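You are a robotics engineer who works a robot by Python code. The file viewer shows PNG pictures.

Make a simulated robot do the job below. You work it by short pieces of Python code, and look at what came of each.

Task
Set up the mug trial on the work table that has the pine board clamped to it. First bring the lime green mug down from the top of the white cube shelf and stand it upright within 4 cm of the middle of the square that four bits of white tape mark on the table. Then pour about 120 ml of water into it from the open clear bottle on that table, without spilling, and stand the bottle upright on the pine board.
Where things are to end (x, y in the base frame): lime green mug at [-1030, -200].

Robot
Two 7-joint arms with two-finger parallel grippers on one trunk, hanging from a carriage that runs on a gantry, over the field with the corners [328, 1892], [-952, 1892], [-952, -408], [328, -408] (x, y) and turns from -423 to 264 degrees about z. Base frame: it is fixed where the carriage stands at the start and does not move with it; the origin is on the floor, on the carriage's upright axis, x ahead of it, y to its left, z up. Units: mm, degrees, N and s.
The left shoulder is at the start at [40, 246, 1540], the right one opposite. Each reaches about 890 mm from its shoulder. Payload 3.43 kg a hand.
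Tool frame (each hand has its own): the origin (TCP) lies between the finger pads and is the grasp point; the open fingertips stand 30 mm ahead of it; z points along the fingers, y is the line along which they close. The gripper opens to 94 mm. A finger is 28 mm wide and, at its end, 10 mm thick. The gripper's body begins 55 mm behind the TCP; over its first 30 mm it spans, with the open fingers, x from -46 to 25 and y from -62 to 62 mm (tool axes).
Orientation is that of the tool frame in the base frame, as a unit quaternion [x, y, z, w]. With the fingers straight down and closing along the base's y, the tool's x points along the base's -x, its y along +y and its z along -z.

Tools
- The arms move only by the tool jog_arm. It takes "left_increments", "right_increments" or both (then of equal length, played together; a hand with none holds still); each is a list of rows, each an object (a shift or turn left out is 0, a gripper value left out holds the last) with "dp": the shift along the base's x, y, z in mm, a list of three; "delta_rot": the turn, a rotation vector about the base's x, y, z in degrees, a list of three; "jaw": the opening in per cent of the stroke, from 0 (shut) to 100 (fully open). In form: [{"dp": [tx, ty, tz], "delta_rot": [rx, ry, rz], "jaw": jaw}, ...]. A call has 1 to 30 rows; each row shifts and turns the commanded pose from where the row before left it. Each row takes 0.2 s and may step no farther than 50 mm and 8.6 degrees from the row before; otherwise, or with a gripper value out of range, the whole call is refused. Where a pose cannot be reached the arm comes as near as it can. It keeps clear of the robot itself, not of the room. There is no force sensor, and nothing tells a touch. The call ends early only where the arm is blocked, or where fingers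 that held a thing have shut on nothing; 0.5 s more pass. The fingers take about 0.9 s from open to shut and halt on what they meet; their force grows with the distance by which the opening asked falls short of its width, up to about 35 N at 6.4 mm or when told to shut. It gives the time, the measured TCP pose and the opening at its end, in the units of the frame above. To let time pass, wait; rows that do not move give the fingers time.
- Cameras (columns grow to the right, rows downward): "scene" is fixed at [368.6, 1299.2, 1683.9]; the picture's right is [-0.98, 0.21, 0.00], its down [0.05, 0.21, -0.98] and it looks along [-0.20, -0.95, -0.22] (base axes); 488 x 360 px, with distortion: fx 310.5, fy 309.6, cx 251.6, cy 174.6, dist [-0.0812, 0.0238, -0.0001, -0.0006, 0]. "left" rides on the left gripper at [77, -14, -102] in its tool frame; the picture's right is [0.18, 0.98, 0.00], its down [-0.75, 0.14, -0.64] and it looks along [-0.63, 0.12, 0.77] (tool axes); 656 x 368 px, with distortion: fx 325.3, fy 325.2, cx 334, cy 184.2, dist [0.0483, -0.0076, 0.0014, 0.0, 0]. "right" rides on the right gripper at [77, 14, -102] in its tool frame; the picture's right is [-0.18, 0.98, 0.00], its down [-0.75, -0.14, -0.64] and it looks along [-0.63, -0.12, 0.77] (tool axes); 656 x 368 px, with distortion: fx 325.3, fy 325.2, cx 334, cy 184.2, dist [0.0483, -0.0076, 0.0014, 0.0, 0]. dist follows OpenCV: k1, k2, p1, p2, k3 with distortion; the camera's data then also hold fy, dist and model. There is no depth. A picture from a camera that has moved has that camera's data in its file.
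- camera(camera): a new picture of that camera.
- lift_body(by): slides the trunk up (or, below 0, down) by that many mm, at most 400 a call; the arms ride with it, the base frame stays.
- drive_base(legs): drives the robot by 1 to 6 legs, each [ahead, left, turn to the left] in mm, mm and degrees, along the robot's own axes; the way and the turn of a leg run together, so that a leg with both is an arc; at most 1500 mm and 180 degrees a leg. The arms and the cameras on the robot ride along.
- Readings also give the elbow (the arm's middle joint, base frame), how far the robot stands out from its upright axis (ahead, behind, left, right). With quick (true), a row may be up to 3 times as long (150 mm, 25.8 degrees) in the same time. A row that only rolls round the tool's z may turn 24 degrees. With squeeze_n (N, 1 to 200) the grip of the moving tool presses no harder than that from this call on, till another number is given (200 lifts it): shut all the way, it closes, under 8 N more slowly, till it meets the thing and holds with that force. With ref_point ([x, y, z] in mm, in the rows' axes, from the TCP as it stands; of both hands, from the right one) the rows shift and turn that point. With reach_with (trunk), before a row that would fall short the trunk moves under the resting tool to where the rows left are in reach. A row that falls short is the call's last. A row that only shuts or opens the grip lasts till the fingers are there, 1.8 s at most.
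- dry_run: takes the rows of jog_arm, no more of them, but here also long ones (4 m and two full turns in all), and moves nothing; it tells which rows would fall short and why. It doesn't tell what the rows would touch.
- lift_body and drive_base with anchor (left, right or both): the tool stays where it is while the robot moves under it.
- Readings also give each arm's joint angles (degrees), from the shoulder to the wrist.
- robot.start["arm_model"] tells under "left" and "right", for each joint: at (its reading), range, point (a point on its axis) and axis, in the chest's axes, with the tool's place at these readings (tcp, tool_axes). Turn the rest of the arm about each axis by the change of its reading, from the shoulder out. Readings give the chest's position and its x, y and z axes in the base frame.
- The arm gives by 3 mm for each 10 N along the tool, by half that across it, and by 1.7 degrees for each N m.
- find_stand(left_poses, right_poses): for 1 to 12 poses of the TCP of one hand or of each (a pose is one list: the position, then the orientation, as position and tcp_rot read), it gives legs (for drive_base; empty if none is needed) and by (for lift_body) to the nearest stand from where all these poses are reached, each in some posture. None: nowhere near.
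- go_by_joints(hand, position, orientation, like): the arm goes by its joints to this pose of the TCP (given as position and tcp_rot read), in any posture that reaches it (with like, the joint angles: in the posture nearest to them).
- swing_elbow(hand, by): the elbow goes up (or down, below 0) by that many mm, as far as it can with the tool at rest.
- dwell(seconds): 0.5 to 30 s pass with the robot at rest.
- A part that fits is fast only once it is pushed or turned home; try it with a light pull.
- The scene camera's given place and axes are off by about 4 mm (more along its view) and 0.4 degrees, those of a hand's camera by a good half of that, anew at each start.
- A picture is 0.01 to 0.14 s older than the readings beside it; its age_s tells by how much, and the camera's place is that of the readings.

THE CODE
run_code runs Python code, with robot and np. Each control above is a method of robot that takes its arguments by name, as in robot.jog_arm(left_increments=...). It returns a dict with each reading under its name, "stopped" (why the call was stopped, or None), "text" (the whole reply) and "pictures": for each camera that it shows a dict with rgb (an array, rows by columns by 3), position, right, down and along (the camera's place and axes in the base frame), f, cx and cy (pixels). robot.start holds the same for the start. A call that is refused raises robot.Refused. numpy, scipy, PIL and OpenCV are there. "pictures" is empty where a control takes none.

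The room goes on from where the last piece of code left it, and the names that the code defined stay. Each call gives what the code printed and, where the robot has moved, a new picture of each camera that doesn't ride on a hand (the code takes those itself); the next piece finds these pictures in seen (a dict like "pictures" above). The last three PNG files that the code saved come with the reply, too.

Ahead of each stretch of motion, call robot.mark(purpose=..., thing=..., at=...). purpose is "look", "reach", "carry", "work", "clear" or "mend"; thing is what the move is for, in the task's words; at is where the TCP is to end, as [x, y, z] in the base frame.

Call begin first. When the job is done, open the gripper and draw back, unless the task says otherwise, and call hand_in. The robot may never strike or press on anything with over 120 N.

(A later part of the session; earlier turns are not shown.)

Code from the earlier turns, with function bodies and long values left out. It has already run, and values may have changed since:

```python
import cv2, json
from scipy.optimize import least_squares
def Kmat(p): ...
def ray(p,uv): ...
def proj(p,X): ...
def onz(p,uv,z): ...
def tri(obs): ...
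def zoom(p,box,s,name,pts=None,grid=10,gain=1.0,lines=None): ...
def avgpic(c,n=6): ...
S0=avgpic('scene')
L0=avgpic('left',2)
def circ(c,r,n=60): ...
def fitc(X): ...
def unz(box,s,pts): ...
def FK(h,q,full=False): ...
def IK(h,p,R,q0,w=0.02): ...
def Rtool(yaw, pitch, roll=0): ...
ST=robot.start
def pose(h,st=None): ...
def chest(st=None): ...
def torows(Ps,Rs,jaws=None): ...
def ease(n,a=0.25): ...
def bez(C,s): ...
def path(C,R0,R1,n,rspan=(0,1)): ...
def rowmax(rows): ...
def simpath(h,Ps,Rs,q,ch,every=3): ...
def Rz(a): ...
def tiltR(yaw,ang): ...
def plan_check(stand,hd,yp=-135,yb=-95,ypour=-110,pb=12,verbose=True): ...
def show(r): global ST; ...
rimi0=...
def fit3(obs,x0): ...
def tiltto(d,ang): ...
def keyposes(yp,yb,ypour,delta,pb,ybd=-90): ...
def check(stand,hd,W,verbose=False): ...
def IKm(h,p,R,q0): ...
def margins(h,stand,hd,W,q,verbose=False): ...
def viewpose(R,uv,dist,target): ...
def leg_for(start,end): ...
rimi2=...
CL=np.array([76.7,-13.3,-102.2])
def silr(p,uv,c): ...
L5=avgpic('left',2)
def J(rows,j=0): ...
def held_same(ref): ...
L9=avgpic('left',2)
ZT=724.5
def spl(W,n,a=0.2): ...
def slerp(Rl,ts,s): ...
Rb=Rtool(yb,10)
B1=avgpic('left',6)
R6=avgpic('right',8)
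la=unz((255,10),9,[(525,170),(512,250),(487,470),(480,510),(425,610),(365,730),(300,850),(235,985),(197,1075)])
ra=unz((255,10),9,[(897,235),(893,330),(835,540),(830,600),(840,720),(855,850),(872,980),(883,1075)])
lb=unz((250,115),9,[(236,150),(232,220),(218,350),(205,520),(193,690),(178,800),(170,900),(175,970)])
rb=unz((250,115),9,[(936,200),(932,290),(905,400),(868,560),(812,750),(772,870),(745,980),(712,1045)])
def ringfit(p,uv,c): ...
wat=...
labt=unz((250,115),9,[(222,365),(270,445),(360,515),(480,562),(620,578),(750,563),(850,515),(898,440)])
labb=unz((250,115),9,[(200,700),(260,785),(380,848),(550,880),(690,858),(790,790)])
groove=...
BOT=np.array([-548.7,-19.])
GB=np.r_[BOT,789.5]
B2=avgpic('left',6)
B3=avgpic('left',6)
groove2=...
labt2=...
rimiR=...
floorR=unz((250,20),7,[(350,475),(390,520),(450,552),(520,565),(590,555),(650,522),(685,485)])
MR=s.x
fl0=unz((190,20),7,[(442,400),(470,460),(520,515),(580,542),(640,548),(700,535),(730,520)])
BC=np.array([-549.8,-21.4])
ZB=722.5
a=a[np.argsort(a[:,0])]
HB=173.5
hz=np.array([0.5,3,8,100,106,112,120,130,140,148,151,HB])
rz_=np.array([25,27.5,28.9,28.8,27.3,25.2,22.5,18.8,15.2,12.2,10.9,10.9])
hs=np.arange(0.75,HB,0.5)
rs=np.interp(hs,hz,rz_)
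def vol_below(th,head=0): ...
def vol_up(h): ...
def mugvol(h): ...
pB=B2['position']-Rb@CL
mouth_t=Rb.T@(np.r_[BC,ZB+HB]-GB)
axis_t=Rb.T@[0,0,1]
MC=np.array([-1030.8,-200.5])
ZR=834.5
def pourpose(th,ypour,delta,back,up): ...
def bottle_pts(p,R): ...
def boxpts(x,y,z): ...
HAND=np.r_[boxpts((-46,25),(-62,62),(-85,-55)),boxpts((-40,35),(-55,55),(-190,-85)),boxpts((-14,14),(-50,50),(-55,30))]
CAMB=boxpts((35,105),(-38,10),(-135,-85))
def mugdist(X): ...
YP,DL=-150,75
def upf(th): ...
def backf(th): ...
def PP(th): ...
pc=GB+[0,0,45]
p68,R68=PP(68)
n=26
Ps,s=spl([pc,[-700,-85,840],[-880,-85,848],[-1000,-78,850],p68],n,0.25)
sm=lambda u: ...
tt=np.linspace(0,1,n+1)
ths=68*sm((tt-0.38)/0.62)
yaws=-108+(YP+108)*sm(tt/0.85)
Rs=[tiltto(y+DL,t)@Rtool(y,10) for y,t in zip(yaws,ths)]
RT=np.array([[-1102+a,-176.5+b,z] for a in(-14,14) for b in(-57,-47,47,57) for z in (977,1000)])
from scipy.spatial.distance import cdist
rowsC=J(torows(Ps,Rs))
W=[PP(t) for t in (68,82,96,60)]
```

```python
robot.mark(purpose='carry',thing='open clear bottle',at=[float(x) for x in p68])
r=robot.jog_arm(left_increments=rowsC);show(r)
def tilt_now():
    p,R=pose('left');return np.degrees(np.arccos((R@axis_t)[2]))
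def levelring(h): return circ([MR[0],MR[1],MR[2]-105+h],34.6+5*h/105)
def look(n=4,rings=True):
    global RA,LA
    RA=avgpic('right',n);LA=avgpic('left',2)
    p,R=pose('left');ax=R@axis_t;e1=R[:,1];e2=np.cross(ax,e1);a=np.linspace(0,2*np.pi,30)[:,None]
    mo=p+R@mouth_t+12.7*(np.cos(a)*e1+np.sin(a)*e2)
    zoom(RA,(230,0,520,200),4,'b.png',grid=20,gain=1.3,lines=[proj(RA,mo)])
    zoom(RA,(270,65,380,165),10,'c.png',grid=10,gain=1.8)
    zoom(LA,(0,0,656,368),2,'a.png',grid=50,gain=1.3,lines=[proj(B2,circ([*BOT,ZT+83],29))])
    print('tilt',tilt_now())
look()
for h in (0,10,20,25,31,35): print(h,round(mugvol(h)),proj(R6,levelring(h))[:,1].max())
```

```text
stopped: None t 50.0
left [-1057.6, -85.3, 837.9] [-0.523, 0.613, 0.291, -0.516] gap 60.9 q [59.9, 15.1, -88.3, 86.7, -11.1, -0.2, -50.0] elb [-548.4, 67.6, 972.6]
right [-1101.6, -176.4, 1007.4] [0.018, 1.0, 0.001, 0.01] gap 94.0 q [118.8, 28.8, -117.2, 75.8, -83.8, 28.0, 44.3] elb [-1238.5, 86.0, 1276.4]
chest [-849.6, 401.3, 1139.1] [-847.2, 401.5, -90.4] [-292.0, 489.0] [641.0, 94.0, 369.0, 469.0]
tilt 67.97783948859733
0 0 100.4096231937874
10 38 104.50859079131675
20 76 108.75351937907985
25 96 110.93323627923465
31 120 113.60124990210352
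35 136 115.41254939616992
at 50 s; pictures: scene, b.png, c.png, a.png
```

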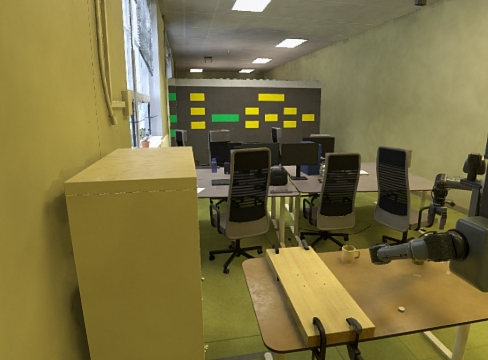

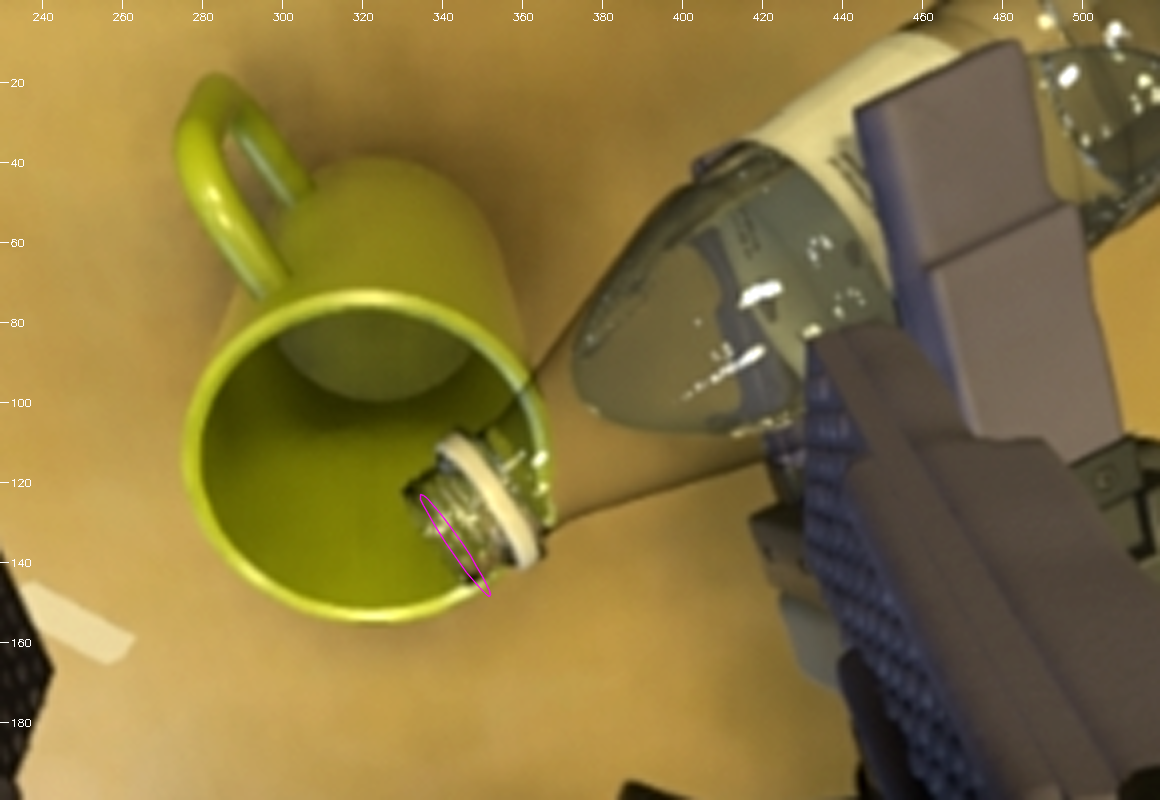

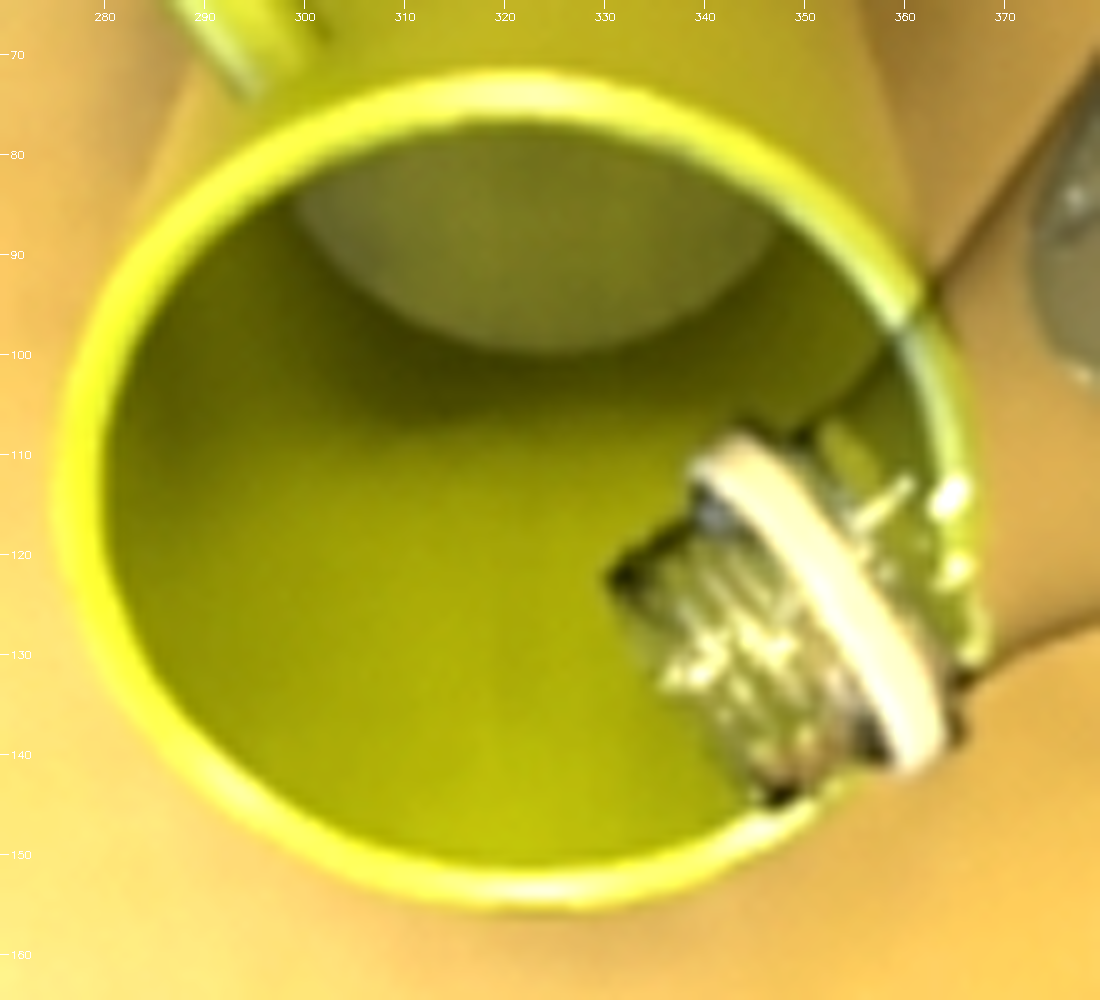

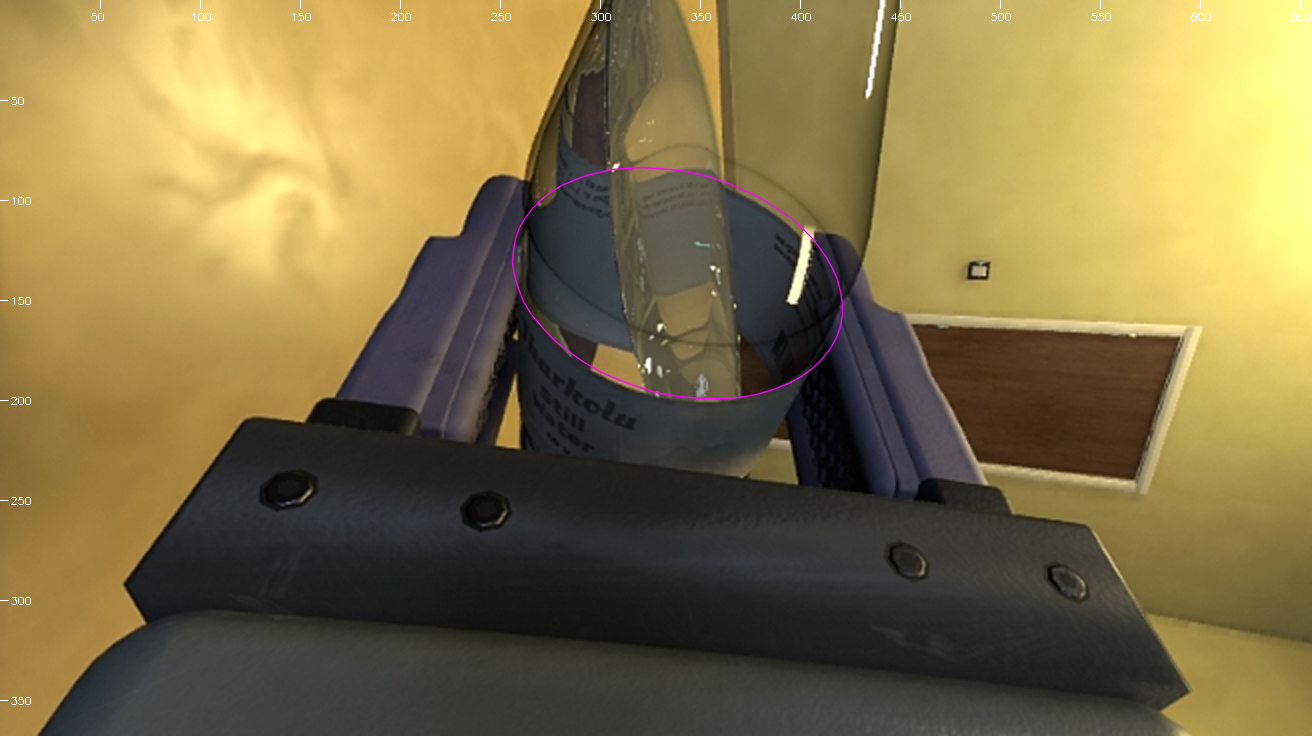

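```python
def pour_rows(ths):
    W=[PP(t) for t in ths];return J(torows([w[0] for w in W],[w[1] for w in W]))
ths=np.r_[68,69,71,73.2,75.3,77,78.3,79.2,np.linspace(79.8,87,19)]
robot.mark(purpose='work',thing='pour about 120 ml of water into the lime green mug',at=[float(x) for x in PP(89.5)[0]])
r=robot.jog_arm(left_increments=pour_rows(ths));show(r);TH=87
first=robot.camera(camera='right')['pictures']['right']
look(2)
zoom(first,(230,0,520,200),4,'a.png',grid=20,gain=1.3)
```

```text
stopped: None t 55.2
left [-1059.3, -82.5, 860.7] [0.586, -0.537, -0.407, 0.451] gap 60.9 q [59.0, 15.0, -83.3, 85.9, -16.8, 6.0, -33.3] elb [-546.0, 69.8, 970.5]
right [-1101.8, -176.4, 1007.3] [0.018, 1.0, 0.001, 0.01] gap 94.0 q [118.7, 28.8, -117.2, 75.9, -83.7, 27.9, 44.3] elb [-1238.5, 86.0, 1276.4]
chest [-849.7, 401.4, 1139.8] [-847.2, 401.5, -90.4] [-292.0, 489.0] [641.0, 94.0, 373.0, 469.0]
tilt 86.97136994263774
at 56 s; pictures: scene, b.png, c.png, a.png
```

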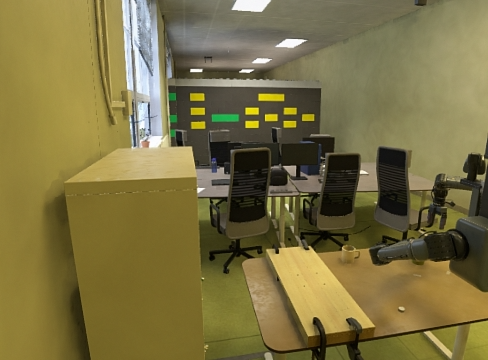

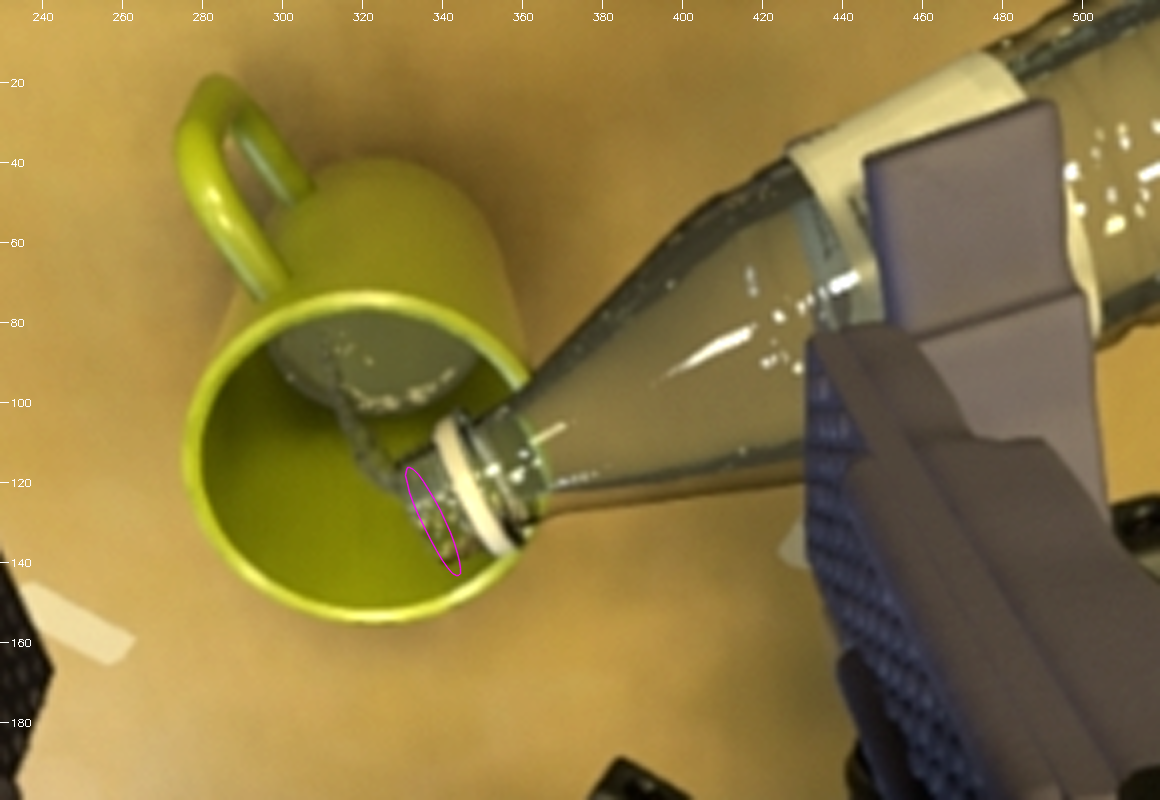

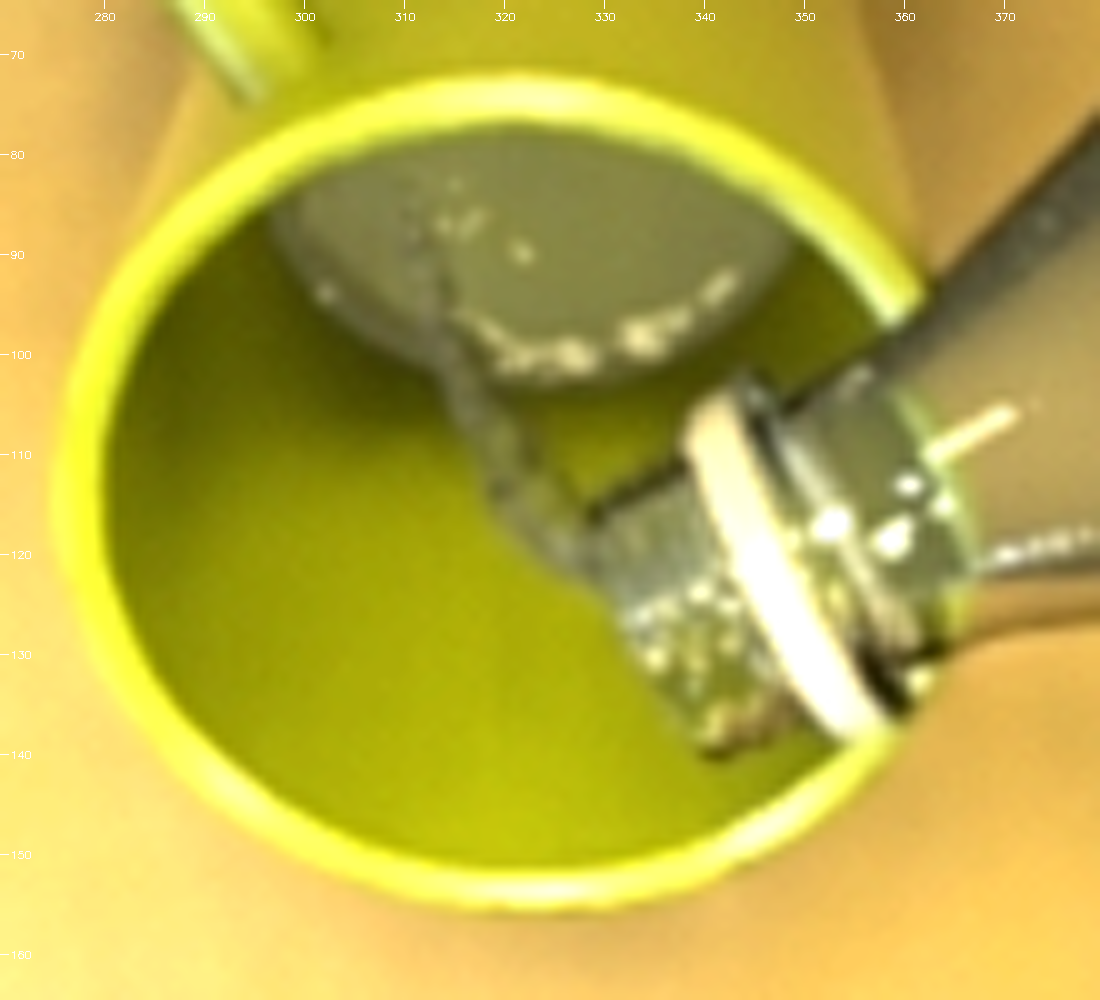

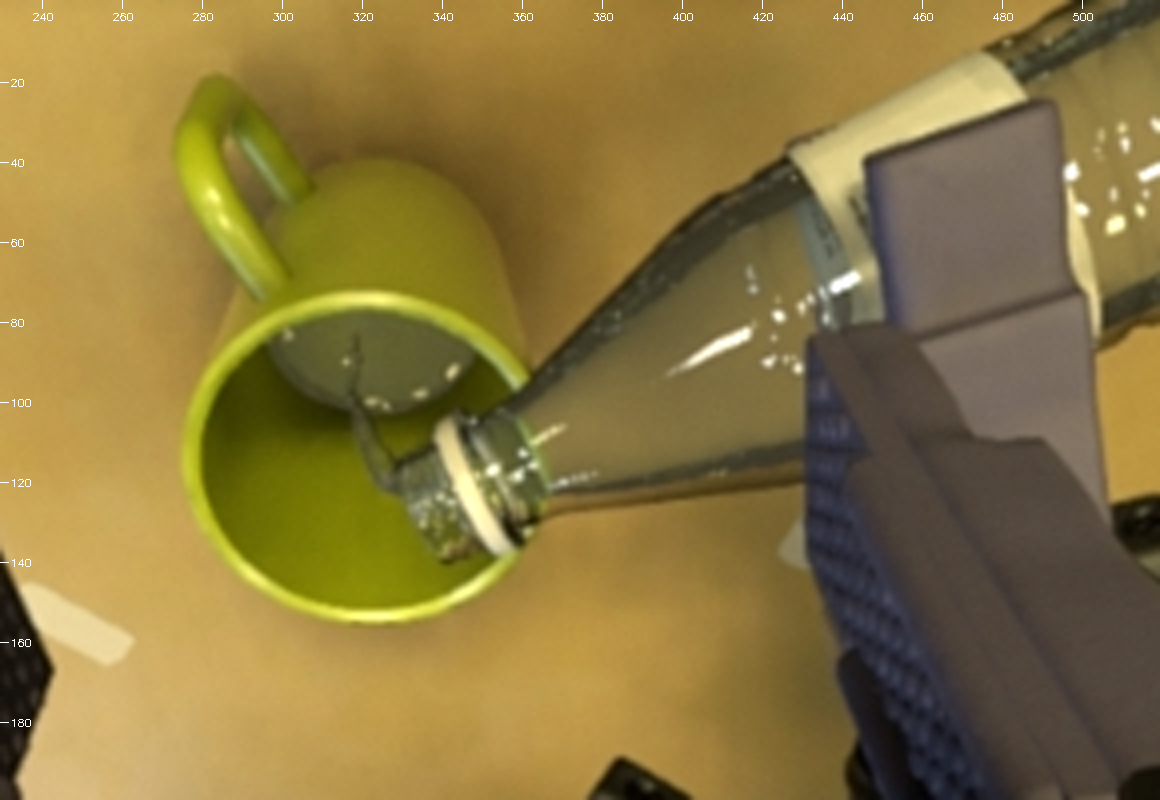

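```python
def level(p,verbose=False):
    im=p['rgb'].astype(float)
    prof=np.median(im[90:122,319:327,2],axis=1)
    g=im[:,316:330,1].mean(1)
    def cen(a,b):
        w=g[a:b]-max(g[a],g[b-1]);w=np.maximum(w,0);return (w*np.arange(a,b)).sum()/w.sum()
    if verbose: print('rim',round(cen(69,80),2),round(cen(149,159),2),dict(zip(range(96,120),prof[6:30].round().astype(int).tolist())))
level(R6,True);level(RA,True)
RA=robot.camera(camera='right')['pictures']['right'];level(RA,True)
zoom(RA,(270,65,380,165),10,'c.png',grid=10,gain=1.8)
```

```text
rim 74.43 153.43 {96: 18, 97: 18, 98: 17, 99: 16, 100: 8, 101: 0, 102: 0, 103: 0, 104: 0, 105: 1, 106: 1, 107: 2, 108: 2, 109: 2, 110: 3, 111: 3, 112: 3, 113: 3, 114: 4, 115: 3, 116: 3, 117: 4, 118: 4, 119: 4}
rim 74.31 153.36 {96: 40, 97: 37, 98: 41, 99: 54, 100: 61, 101: 54, 102: 37, 103: 20, 104: 8, 105: 6, 106: 8, 107: 12, 108: 16, 109: 16, 110: 16, 111: 17, 112: 24, 113: 28, 114: 30, 115: 33, 116: 34, 117: 38, 118: 36, 119: 35}
rim 74.31 153.36 {96: 39, 97: 38, 98: 36, 99: 38, 100: 42, 101: 43, 102: 40, 103: 51, 104: 44, 105: 34, 106: 30, 107: 16, 108: 6, 109: 3, 110: 3, 111: 3, 112: 3, 113: 3, 114: 3, 115: 3, 116: 3, 117: 3, 118: 3, 119: 4}
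at 60 s; pictures: c.png
```

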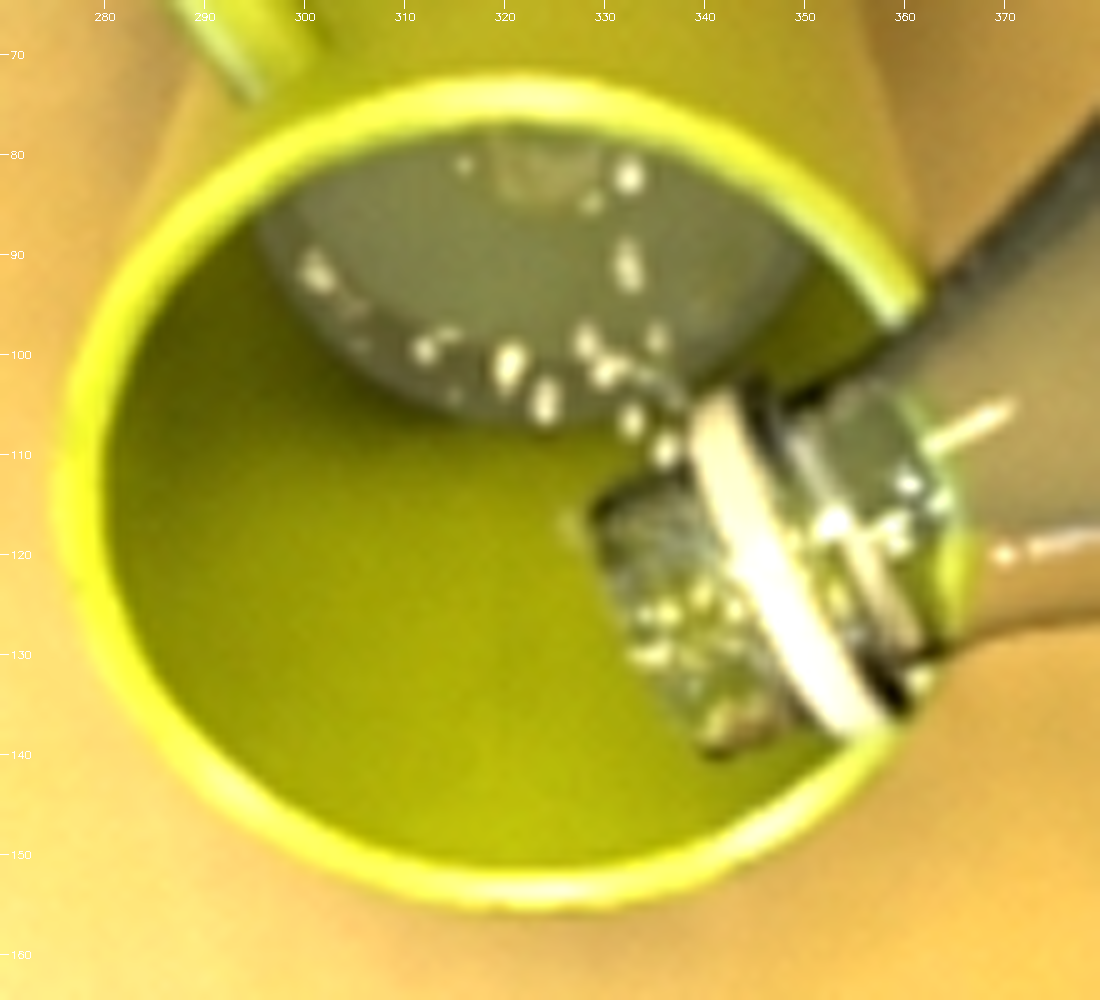

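```python
from scipy.ndimage import map_coordinates
HS=np.arange(6,48,0.5);rimpoly=proj(R6,circ(MR,36.5)).astype(np.float32)
RINGS=[]
for h in HS:
    uv=proj(R6,circ([MR[0],MR[1],MR[2]-105+h],34.6+5*h/105,120))
    RINGS.append(np.array([u for u in uv if u[1]>uv[:,1].mean()+12 and cv2.pointPolygonTest(rimpoly,(float(u[0]),float(u[1])),False)>0]))
def lev(p):
    b=p['rgb'][:,:,2].astype(float)
    v=np.array([np.percentile(map_coordinates(b,[u[:,1],u[:,0]],order=1),25) for u in RINGS])
    i=int(np.argmax(v<14))
    if i==0: return np.nan
    return HS[i-1]+0.5*(v[i-1]-14)/(v[i-1]-v[i])
off=16.9-lev(RA);print('offset',off)
assert abs(off)<3
def PQ(th,back): return pourpose(th,YP,DL,back,upf(th))
W=[PQ(t,b) for t,b in zip([87,87.5,88.3,89.1,89.8,90.5,91.1,91.6,92],[15,14,12,10,8.5,8,8,8,8])]
rows_on=J(torows([w[0] for w in W],[w[1] for w in W]))
W=[PQ(t,8) for t in [92,88,82,76,72,70]]
rows_off=J(torows([w[0] for w in W],[w[1] for w in W]))
r=robot.jog_arm(left_increments=rows_on);print(r['time_s'],r['stopped'])
log=[];pics=[]
for i in range(40):
    p=robot.camera(camera='right')['pictures']['right'];pics.append(p)
    v=mugvol(lev(p)+off);log.append(round(v,1))
    if not v<113.5: break
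r=robot.jog_arm(left_increments=rows_off);show(r);print(log)
look(2);level(RA,True);print(mugvol(lev(RA)+off))
zoom(pics[-1],(270,65,380,165),10,'a.png',grid=10,gain=1.8)
```

```text
offset 0.9028381187582628
65.1 None
stopped: None t 68.2
left [-1056.7, -91.2, 841.2] [-0.532, 0.606, 0.302, -0.508] gap 60.4 q [60.4, 15.1, -88.0, 85.9, -12.0, 0.9, -47.7] elb [-546.6, 66.0, 976.3]
right [-1101.9, -176.6, 1007.5] [0.018, 1.0, 0.001, 0.01] gap 94.0 q [118.7, 28.8, -117.2, 75.9, -83.7, 27.9, 44.3] elb [-1238.5, 86.0, 1276.4]
chest [-849.8, 401.2, 1139.8] [-847.2, 401.5, -90.4] [-292.0, 489.0] [641.0, 94.0, 369.0, 469.0]
[np.float64(93.5), np.float64(92.1), np.float64(100.0), np.float64(102.7), np.float64(102.8), np.float64(103.7), np.float64(108.4), np.float64(108.8), np.float64(109.1), np.float64(109.6), np.float64(113.0), np.float64(115.1)]
tilt 69.98146103722078
rim 74.28 153.36 {96: 38, 97: 38, 98: 37, 99: 37, 100: 38, 101: 38, 102: 38, 103: 34, 104: 32, 105: 32, 106: 32, 107: 32, 108: 32, 109: 32, 110: 37, 111: 53, 112: 45, 113: 20, 114: 7, 115: 4, 116: 2, 117: 3, 118: 2, 119: 4}
117.42344270152873
at 69 s; pictures: scene, b.png, c.png, a.png
```

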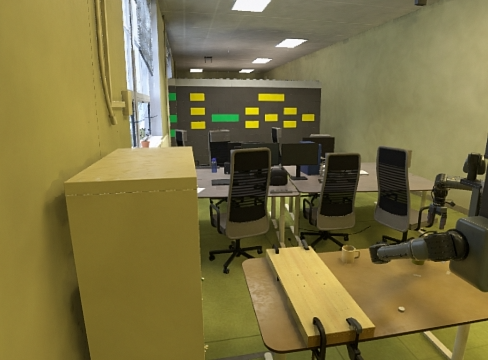

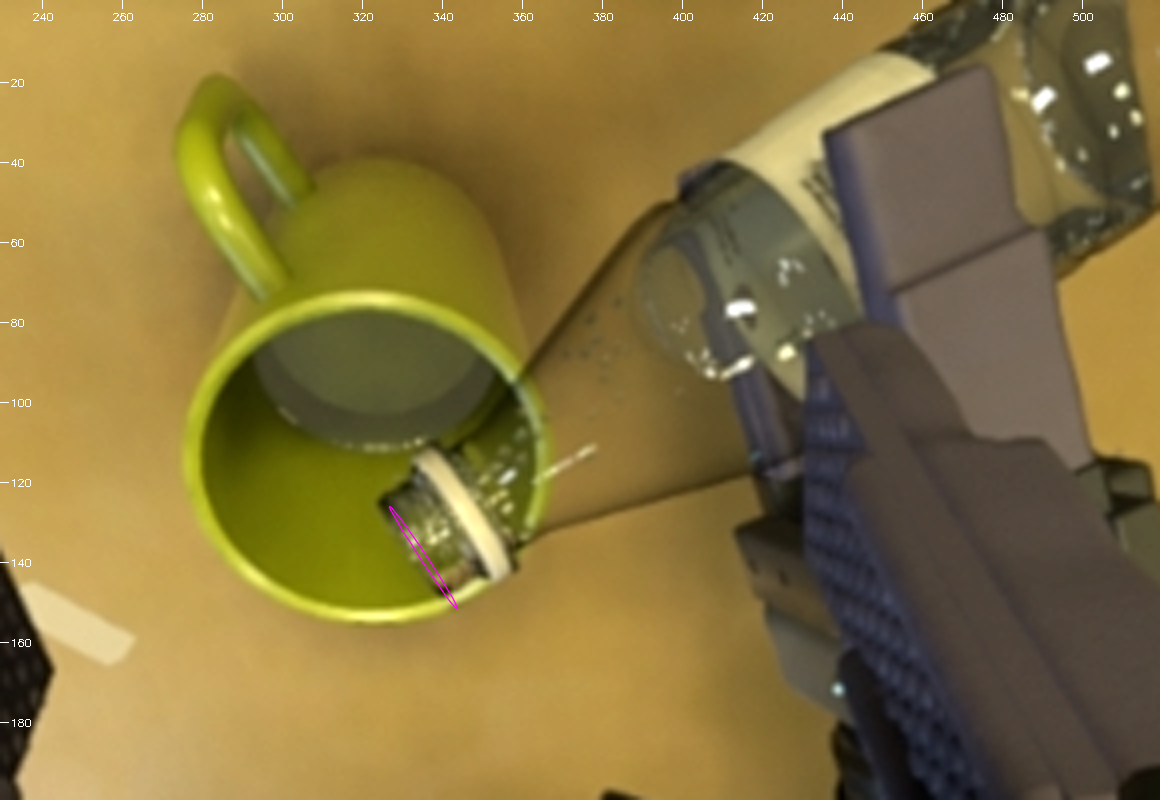

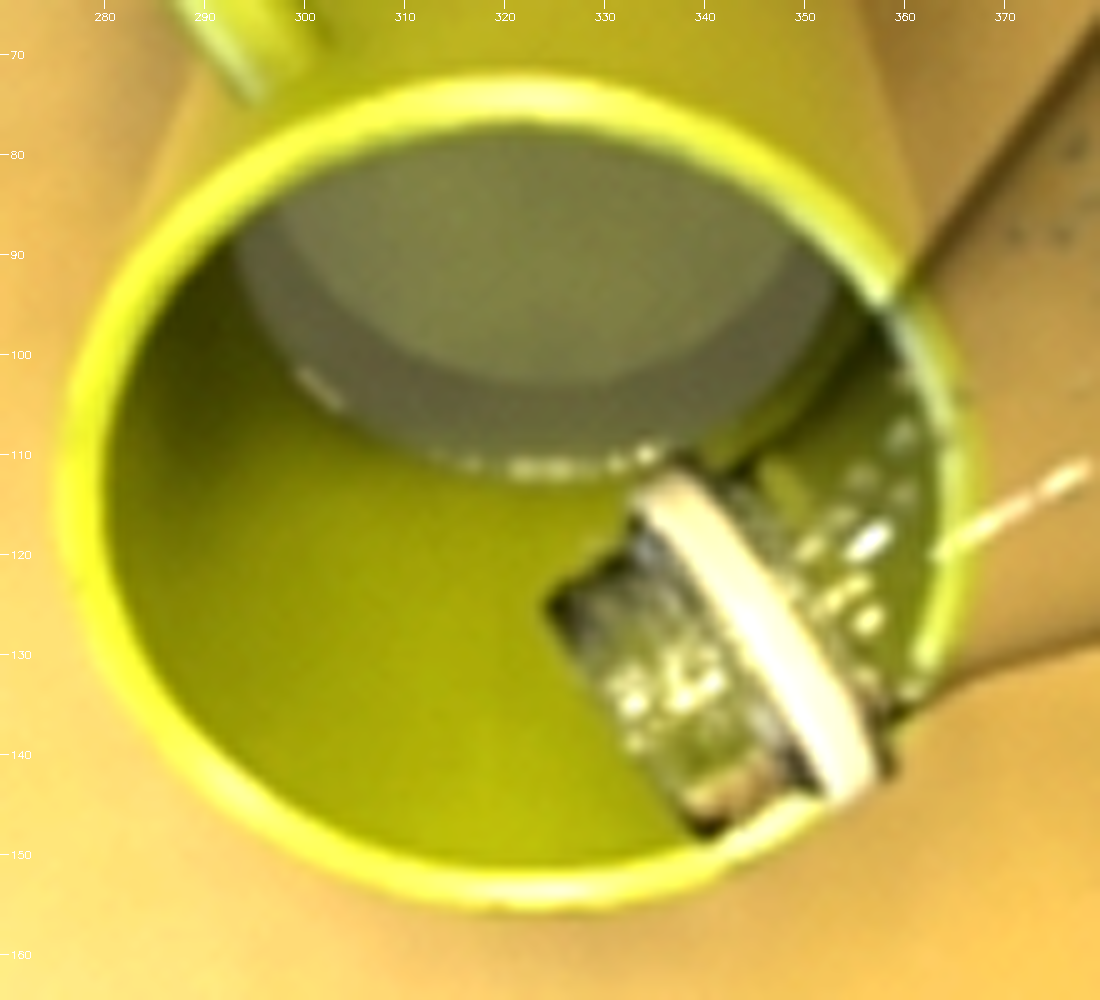

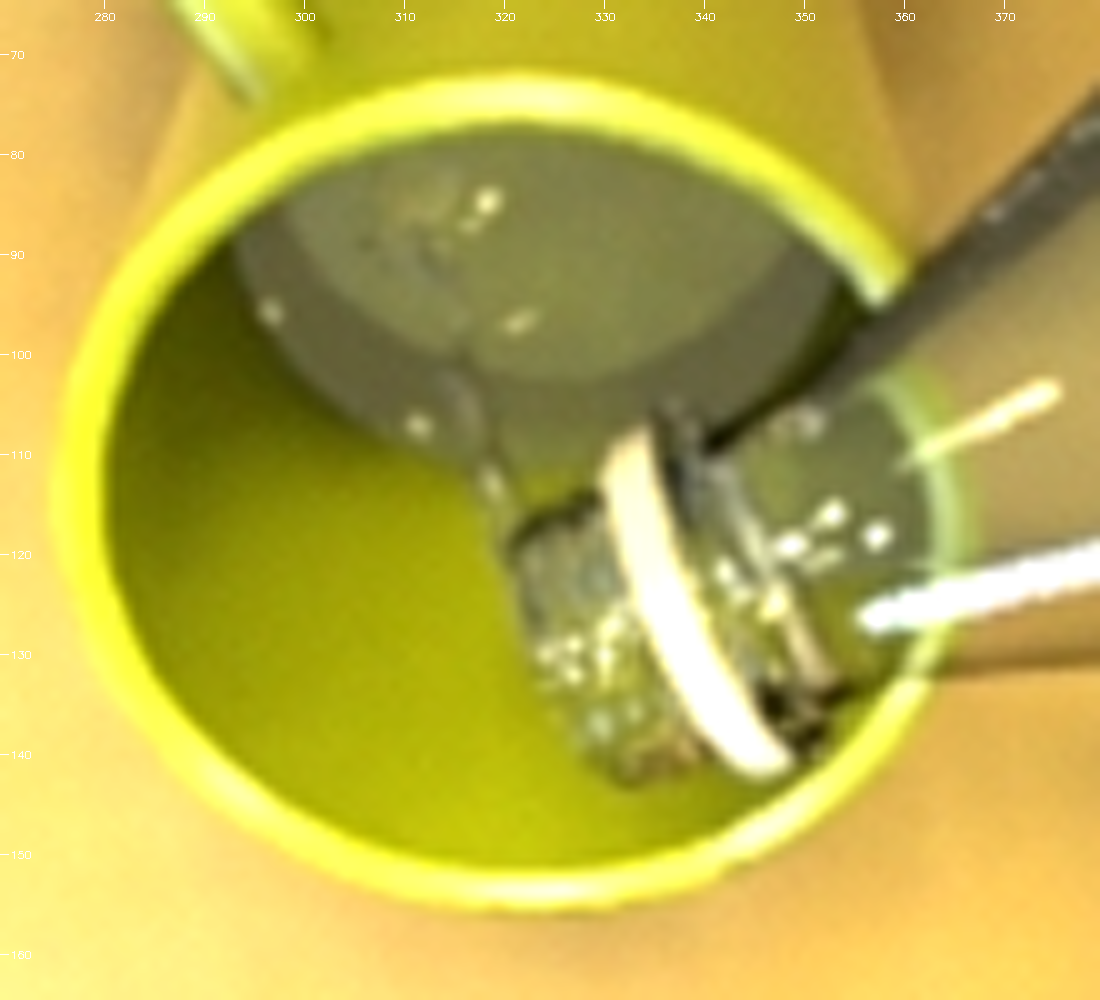

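```python
from scipy.optimize import brentq
RA=avgpic('right',4);print('mug',mugvol(lev(RA)+off))
def waterline(p,R,V):
    ax=R@axis_t;th=np.degrees(np.arccos(ax[2]));t=np.radians(th)
    hd=brentq(lambda h:vol_below(th,h)-V,-120,20);L=HB*np.cos(t)-rs[-1]*np.sin(t)+hd
    e2=np.cross([0,0,1],ax);e2/=np.linalg.norm(e2);e1=np.cross(ax,e2);base=p+R@mouth_t-HB*ax
    u=(L-hs*np.cos(t))/np.sin(t);k=np.abs(u)<rs;w=np.sqrt(rs[k]**2-u[k]**2)
    A=base+hs[k,None]*ax+u[k,None]*e1
    return np.r_[A+w[:,None]*e2,(A-w[:,None]*e2)[::-1]]
p,R=pose('left');sh=np.array([-2.5,-2.])
zoom(RA,(310,0,540,160),5,'a.png',grid=20,gain=1.3,lines=[proj(RA,waterline(p,R,V))+sh for V in (75,95,115)])
print('tip at 68 deg, seen u=372.5:',[(V,(proj(RA,waterline(np.array([-1057.6,-85.3,837.9]),R68,V))+sh)[:,0].min().round(1)) for V in (193,213,233)])
zoom(B1,(0,0,200,260),4,'b.png',grid=20);zoom(B3,(0,0,140,170),6,'c.png',grid=20)
```

```text
mug 117.89153396082607
tip at 68 deg, seen u=372.5: [(193, np.float64(374.9)), (213, np.float64(371.3)), (233, np.float64(367.4))]
at 69 s; pictures: a.png, b.png, c.png
```

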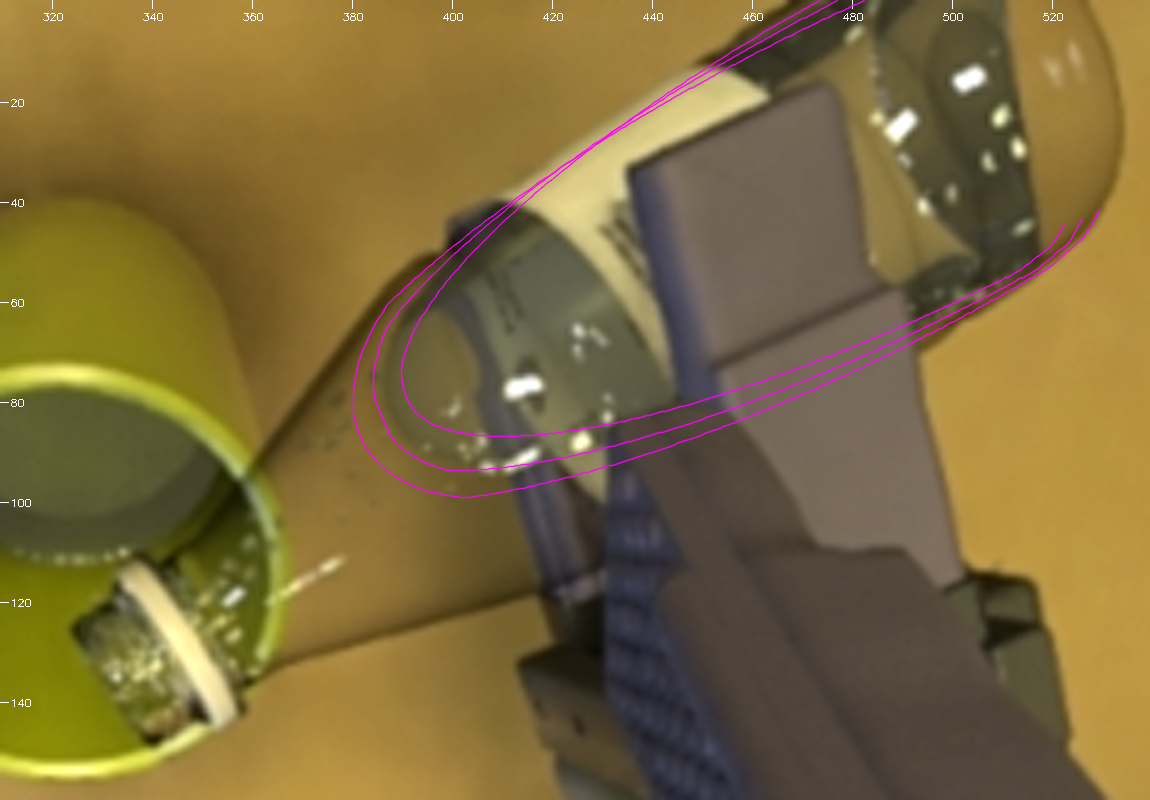

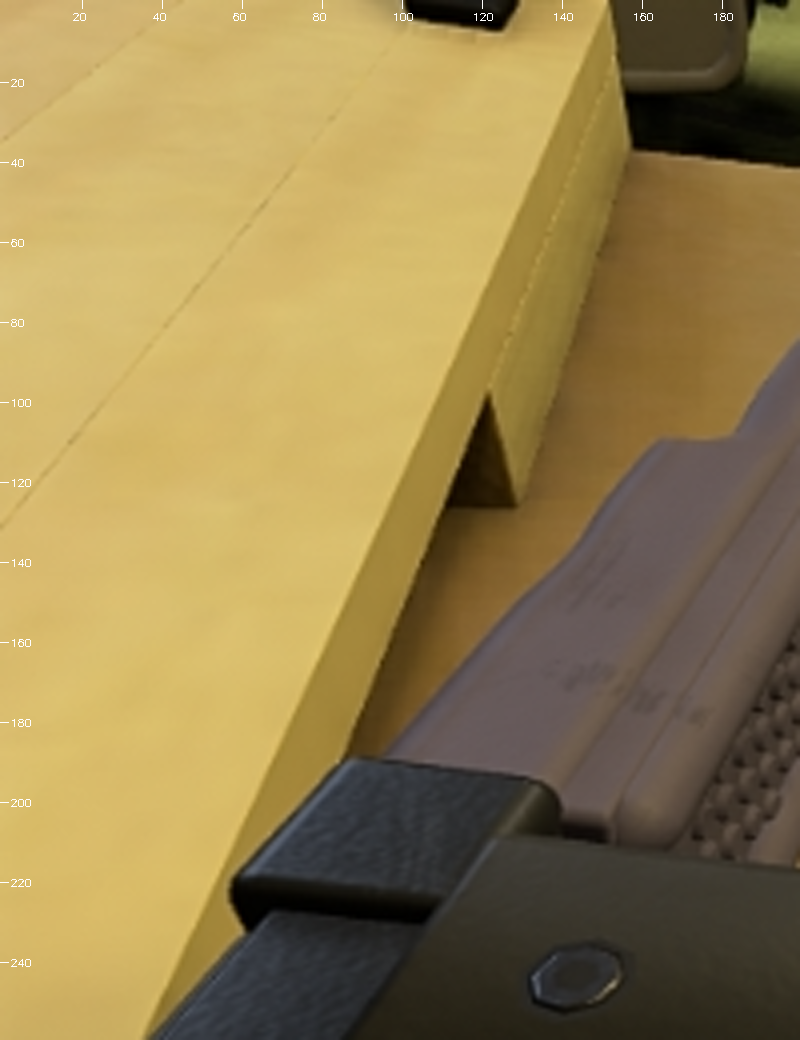

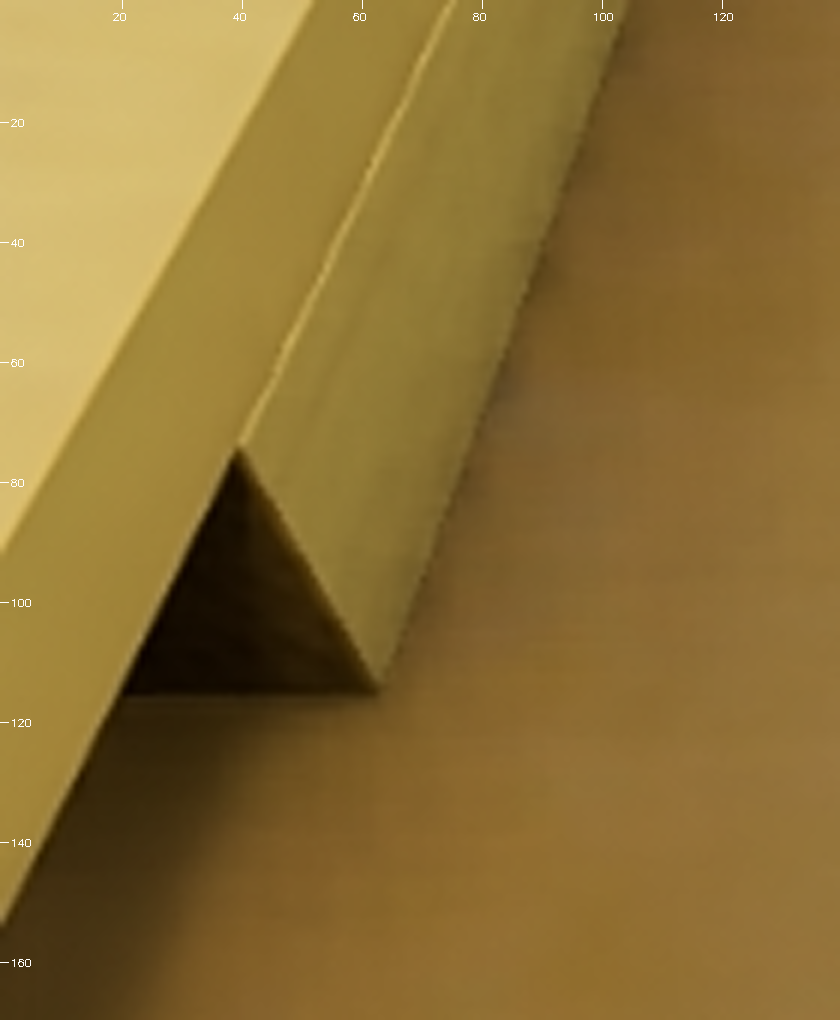

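```python
e1=unz((0,0),4,[(605,10),(480,290),(375,530),(250,805),(150,1030)]);e3=unz((0,0),6,[(310,5),(160,270),(3,548)])
for z in [772,775,778,781]:
    a=onz(B1,e1,z);b=onz(B3,e3,z);k=np.polyfit(a[:,1],a[:,0],1)
    print(z,np.polyval(k,-194.6).round(1),np.polyval(np.polyfit(b[:,1],b[:,0],1),-194.6).round(1),k)
print('marks',onz(S0,unz((230,220),5,[(339,275),(434,266),(472,320),(372,330)]),778)[:,:2].round().tolist())
print('corners',onz(S0,np.array([(922,1006),(1124,981),(800,747),(932,738)])/3,778)[:,:2].round().tolist())
p70,R70=PQ(70,8)
YD=-88;Rd=Rtool(YD,10);DB=np.array([-275,0,789.5+54+6])
n=30
Ps,s=spl([p70,[-1020,-70,860],[-880,-85,878],[-700,-110,888],[-480,-70,892],[-330,-12,888],DB+[-6,-1,20],DB],n,0.25)
tt=np.linspace(0,1,n+1)
ths=70*(1-sm(tt/0.45));yaws=YP+(YD-YP)*sm((tt-0.08)/0.8)
Rs=[tiltto(y+DL,t)@Rtool(y,10) for y,t in zip(yaws,ths)]
for p,R,th in list(zip(Ps,Rs,ths)):
    b=bottle_pts(p,R);H=np.r_[HAND,CAMB]@R.T+p
    print('%.0f'%th,p.round(),'bottle-mug %.0f low %.0f | hand-mug %.0f | right tips %.0f'%(mugdist(b),b[:,2].min(),mugdist(H),cdist(np.r_[b,H],RT).min()))
rowsD=J(torows(Ps,Rs));print(rowmax(rowsD),robot.dry_run(left_increments=rowsD)['text'])
q=simpath('left',Ps,Rs,ST['left_joint angles'],chest(),3)
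```

```text
772 -391.1 -390.5 [   0.04 -384.26]
775 -392.8 -393.0 [   0.04 -385.9 ]
778 -394.4 -395.5 [   0.04 -387.55]
781 -396.1 -398.0 [   0.04 -389.19]
marks [[-194.0, -144.0], [-304.0, -138.0], [-299.0, -27.0], [-190.0, -33.0]]
corners [[-72.0, 312.0], [-367.0, 332.0], [-109.0, -485.0], [-404.0, -464.0]]
70 [-1057.   -92.   842.] bottle-mug 9 low 791 | hand-mug 39 | right tips 89
69 [-1055.   -90.   843.] bottle-mug 11 low 791 | hand-mug 39 | right tips 90
66 [-1050.   -86.   846.] bottle-mug 18 low 791 | hand-mug 39 | right tips 92
61 [-1040.   -80.   851.] bottle-mug 29 low 792 | hand-mug 39 | right tips 93
55 [-1026.   -73.   858.] bottle-mug 42 low 794 | hand-mug 41 | right tips 89
48 [-1007.   -66.   864.] bottle-mug 56 low 797 | hand-mug 44 | right tips 95
41 [-982.  -64.  870.] bottle-mug 72 low 799 | hand-mug 53 | right tips 112
33 [-950.  -68.  874.] bottle-mug 85 low 801 | hand-mug 71 | right tips 130
25 [-913.  -76.  877.] bottle-mug 100 low 803 | hand-mug 99 | right tips 154
18 [-875.  -86.  878.] bottle-mug 119 low 805 | hand-mug 125 | right tips 182
12 [-838.  -95.  880.] bottle-mug 143 low 808 | hand-mug 145 | right tips 213
6 [-801. -102.  882.] bottle-mug 172 low 812 | hand-mug 166 | right tips 244
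2 [-765. -107.  885.] bottle-mug 204 low 816 | hand-mug 192 | right tips 277
0 [-729. -109.  887.] bottle-mug 238 low 819 | hand-mug 222 | right tips 311
0 [-693. -110.  888.] bottle-mug 273 low 821 | hand-mug 254 | right tips 345
0 [-656. -108.  890.] bottle-mug 310 low 823 | hand-mug 289 | right tips 382
0 [-619. -104.  890.] bottle-mug 347 low 823 | hand-mug 325 | right tips 418
0 [-582.  -98.  891.] bottle-mug 385 low 824 | hand-mug 361 | right tips 455
0 [-545.  -90.  891.] bottle-mug 422 low 824 | hand-mug 398 | right tips 492
0 [-510.  -80.  892.] bottle-mug 459 low 825 | hand-mug 435 | right tips 529
0 [-476.  -68.  892.] bottle-mug 495 low 825 | hand-mug 471 | right tips 564
0 [-443.  -55.  892.] bottle-mug 530 low 825 | hand-mug 506 | right tips 598
0 [-411.  -41.  892.] bottle-mug 565 low 825 | hand-mug 541 | right tips 632
0 [-377.  -27.  891.] bottle-mug 601 low 824 | hand-mug 578 | right tips 668
0 [-345.  -16.  889.] bottle-mug 635 low 822 | hand-mug 612 | right tips 700
0 [-316.   -8.  886.] bottle-mug 665 low 819 | hand-mug 642 | right tips 729
0 [-294.   -3.  880.] bottle-mug 688 low 813 | hand-mug 664 | right tips 751
0 [-282.   -1.  870.] bottle-mug 700 low 803 | hand-mug 676 | right tips 764
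0 [-277.   -0.  860.] bottle-mug 704 low 793 | hand-mug 680 | right tips 770
0 [-275.   -0.  852.] bottle-mug 706 low 785 | hand-mug 682 | right tips 773
0 [-275.   -0.  850.] bottle-mug 707 low 782 | hand-mug 682 | right tips 773
(np.float64(39.344658320195684), np.float64(8.093040910956796)) every row is in reach
0 [-1057.   -92.   842.] q [ 60.  15. -88.  86. -12.   1. -48.] e0.0 elb [-549.   66.  975.] w5 [-806.  -44.  923.]
3 [-1040.   -80.   851.] q [ 62.  19. -90.  93.  -9.  -4. -54.] e0.0 elb [-526.   68.  982.] w5 [-790.  -26.  931.]
6 [-982.  -64.  870.] q [ 63.  29. -94. 108.  -1. -18. -73.] e0.0 elb [-468.   82.  996.] w5 [-739.   18.  939.]
9 [-875.  -86.  878.] q [ 62.  44. -98. 118.  13. -23. -99.] e0.0 elb [-393.  125. 1013.] w5 [-654.   49.  929.]
12 [-765. -107.  885.] q [  60.   57. -101.  122.   26.  -24. -119.] e0.0 elb [-339.  177. 1029.] w5 [-582.   79.  917.]
15 [-656. -108.  890.] q [  58.   70. -101.  126.   33.  -24. -121.] e0.0 elb [-298.  236. 1056.] w5 [-515.  112.  919.]
18 [-545.  -90.  891.] q [  55.   82. -103.  127.   40.  -22. -119.] e0.0 elb [-273.  299. 1091.] w5 [-451.  154.  923.]
21 [-443.  -55.  892.] q [  52.   94. -105.  127.   45.  -18. -115.] e0.0 elb [-264.  357. 1130.] w5 [-394.  203.  928.]
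24 [-345.  -16.  889.] q [  50.  103. -108.  122.   49.  -11. -107.] e0.0 elb [-267.  400. 1163.] w5 [-332.  247.  931.]
27 [-282.   -1.  870.] q [  50.  103. -111.  112.   51.   -5. -100.] e0.0 elb [-267.  402. 1164.] w5 [-285.  263.  916.]
30 [-275.   -0.  850.] q [  49.  100. -113.  108.   55.   -4.  -99.] e0.0 elb [-265.  388. 1151.] w5 [-278.  264.  895.]
at 69 s; pictures: scene
```

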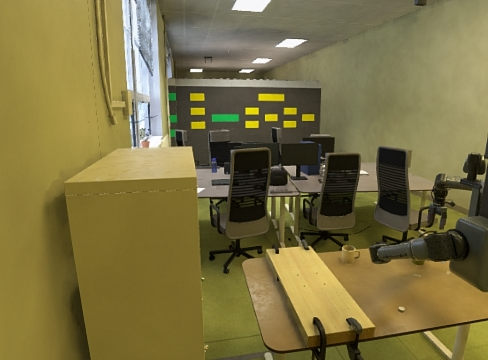

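```python
YD=-85;Rd=Rtool(YD,10);DB=np.array([-250,-83,844.0])
Ps,s=spl([p70,[-1020,-70,860],[-880,-85,876],[-700,-110,884],[-480,-104,888],[-310,-88,884],DB+[-7,-1,20],DB],n,0.27)
yaws=YP+(YD-YP)*sm((tt-0.08)/0.8)
Rs=[tiltto(y+DL,t)@Rtool(y,10) for y,t in zip(yaws,ths)]
rowsD=J(torows(Ps,Rs));print(rowmax(rowsD),Ps[-7:])
print(min(mugdist(bottle_pts(p,R)) for p,R in zip(Ps,Rs)))
t=robot.dry_run(left_increments=rowsD)['text'];print(t);assert t.startswith('every')
robot.mark(purpose='carry',thing='open clear bottle',at=[float(x) for x in DB])
r=robot.jog_arm(left_increments=rowsD);show(r);print(tilt_now())
D1=avgpic('left',3);zoom(D1,(0,0,656,368),2,'a.png',grid=50,gain=1.2,lines=[proj(B2,circ([*BOT,ZT+83],29))])
RA=avgpic('right',3);zoom(RA,(0,0,656,368),2,'b.png',grid=50);print(mugvol(lev(RA)+off))
S3=avgpic('scene',4);zoom(S3,(240,200,420,350),7,'c.png',grid=20)
```

```text
(np.float64(41.01560231615171), np.float64(8.134003221662995)) [[-317.91  -88.61  884.76]
 [-289.05  -86.48  881.19]
 [-268.3   -84.98  874.3 ]
 [-257.04  -84.    864.06]
 [-252.48  -83.43  853.51]
 [-250.58  -83.11  846.41]
 [-250.    -83.    844.  ]]
9.184431608909607
every row is in reach
stopped: None t 75.0
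left [-249.6, -83.9, 846.6] [0.567, -0.515, 0.475, 0.434] gap 60.4 q [53.0, 92.3, -106.8, 97.8, 44.3, -9.2, -93.3] elb [-262.8, 347.1, 1122.6]
right [-1101.7, -176.6, 1007.5] [0.018, 1.0, 0.001, 0.01] gap 94.0 q [118.8, 28.8, -117.1, 75.8, -83.8, 27.9, 44.2] elb [-1238.5, 86.0, 1276.4]
chest [-849.6, 401.2, 1139.1] [-847.2, 401.5, -90.4] [-292.0, 489.0] [641.0, 94.0, 649.0, 469.0]
0.17693369903265244
114.6365468909767
at 75 s; pictures: scene, a.png, b.png, c.png
```

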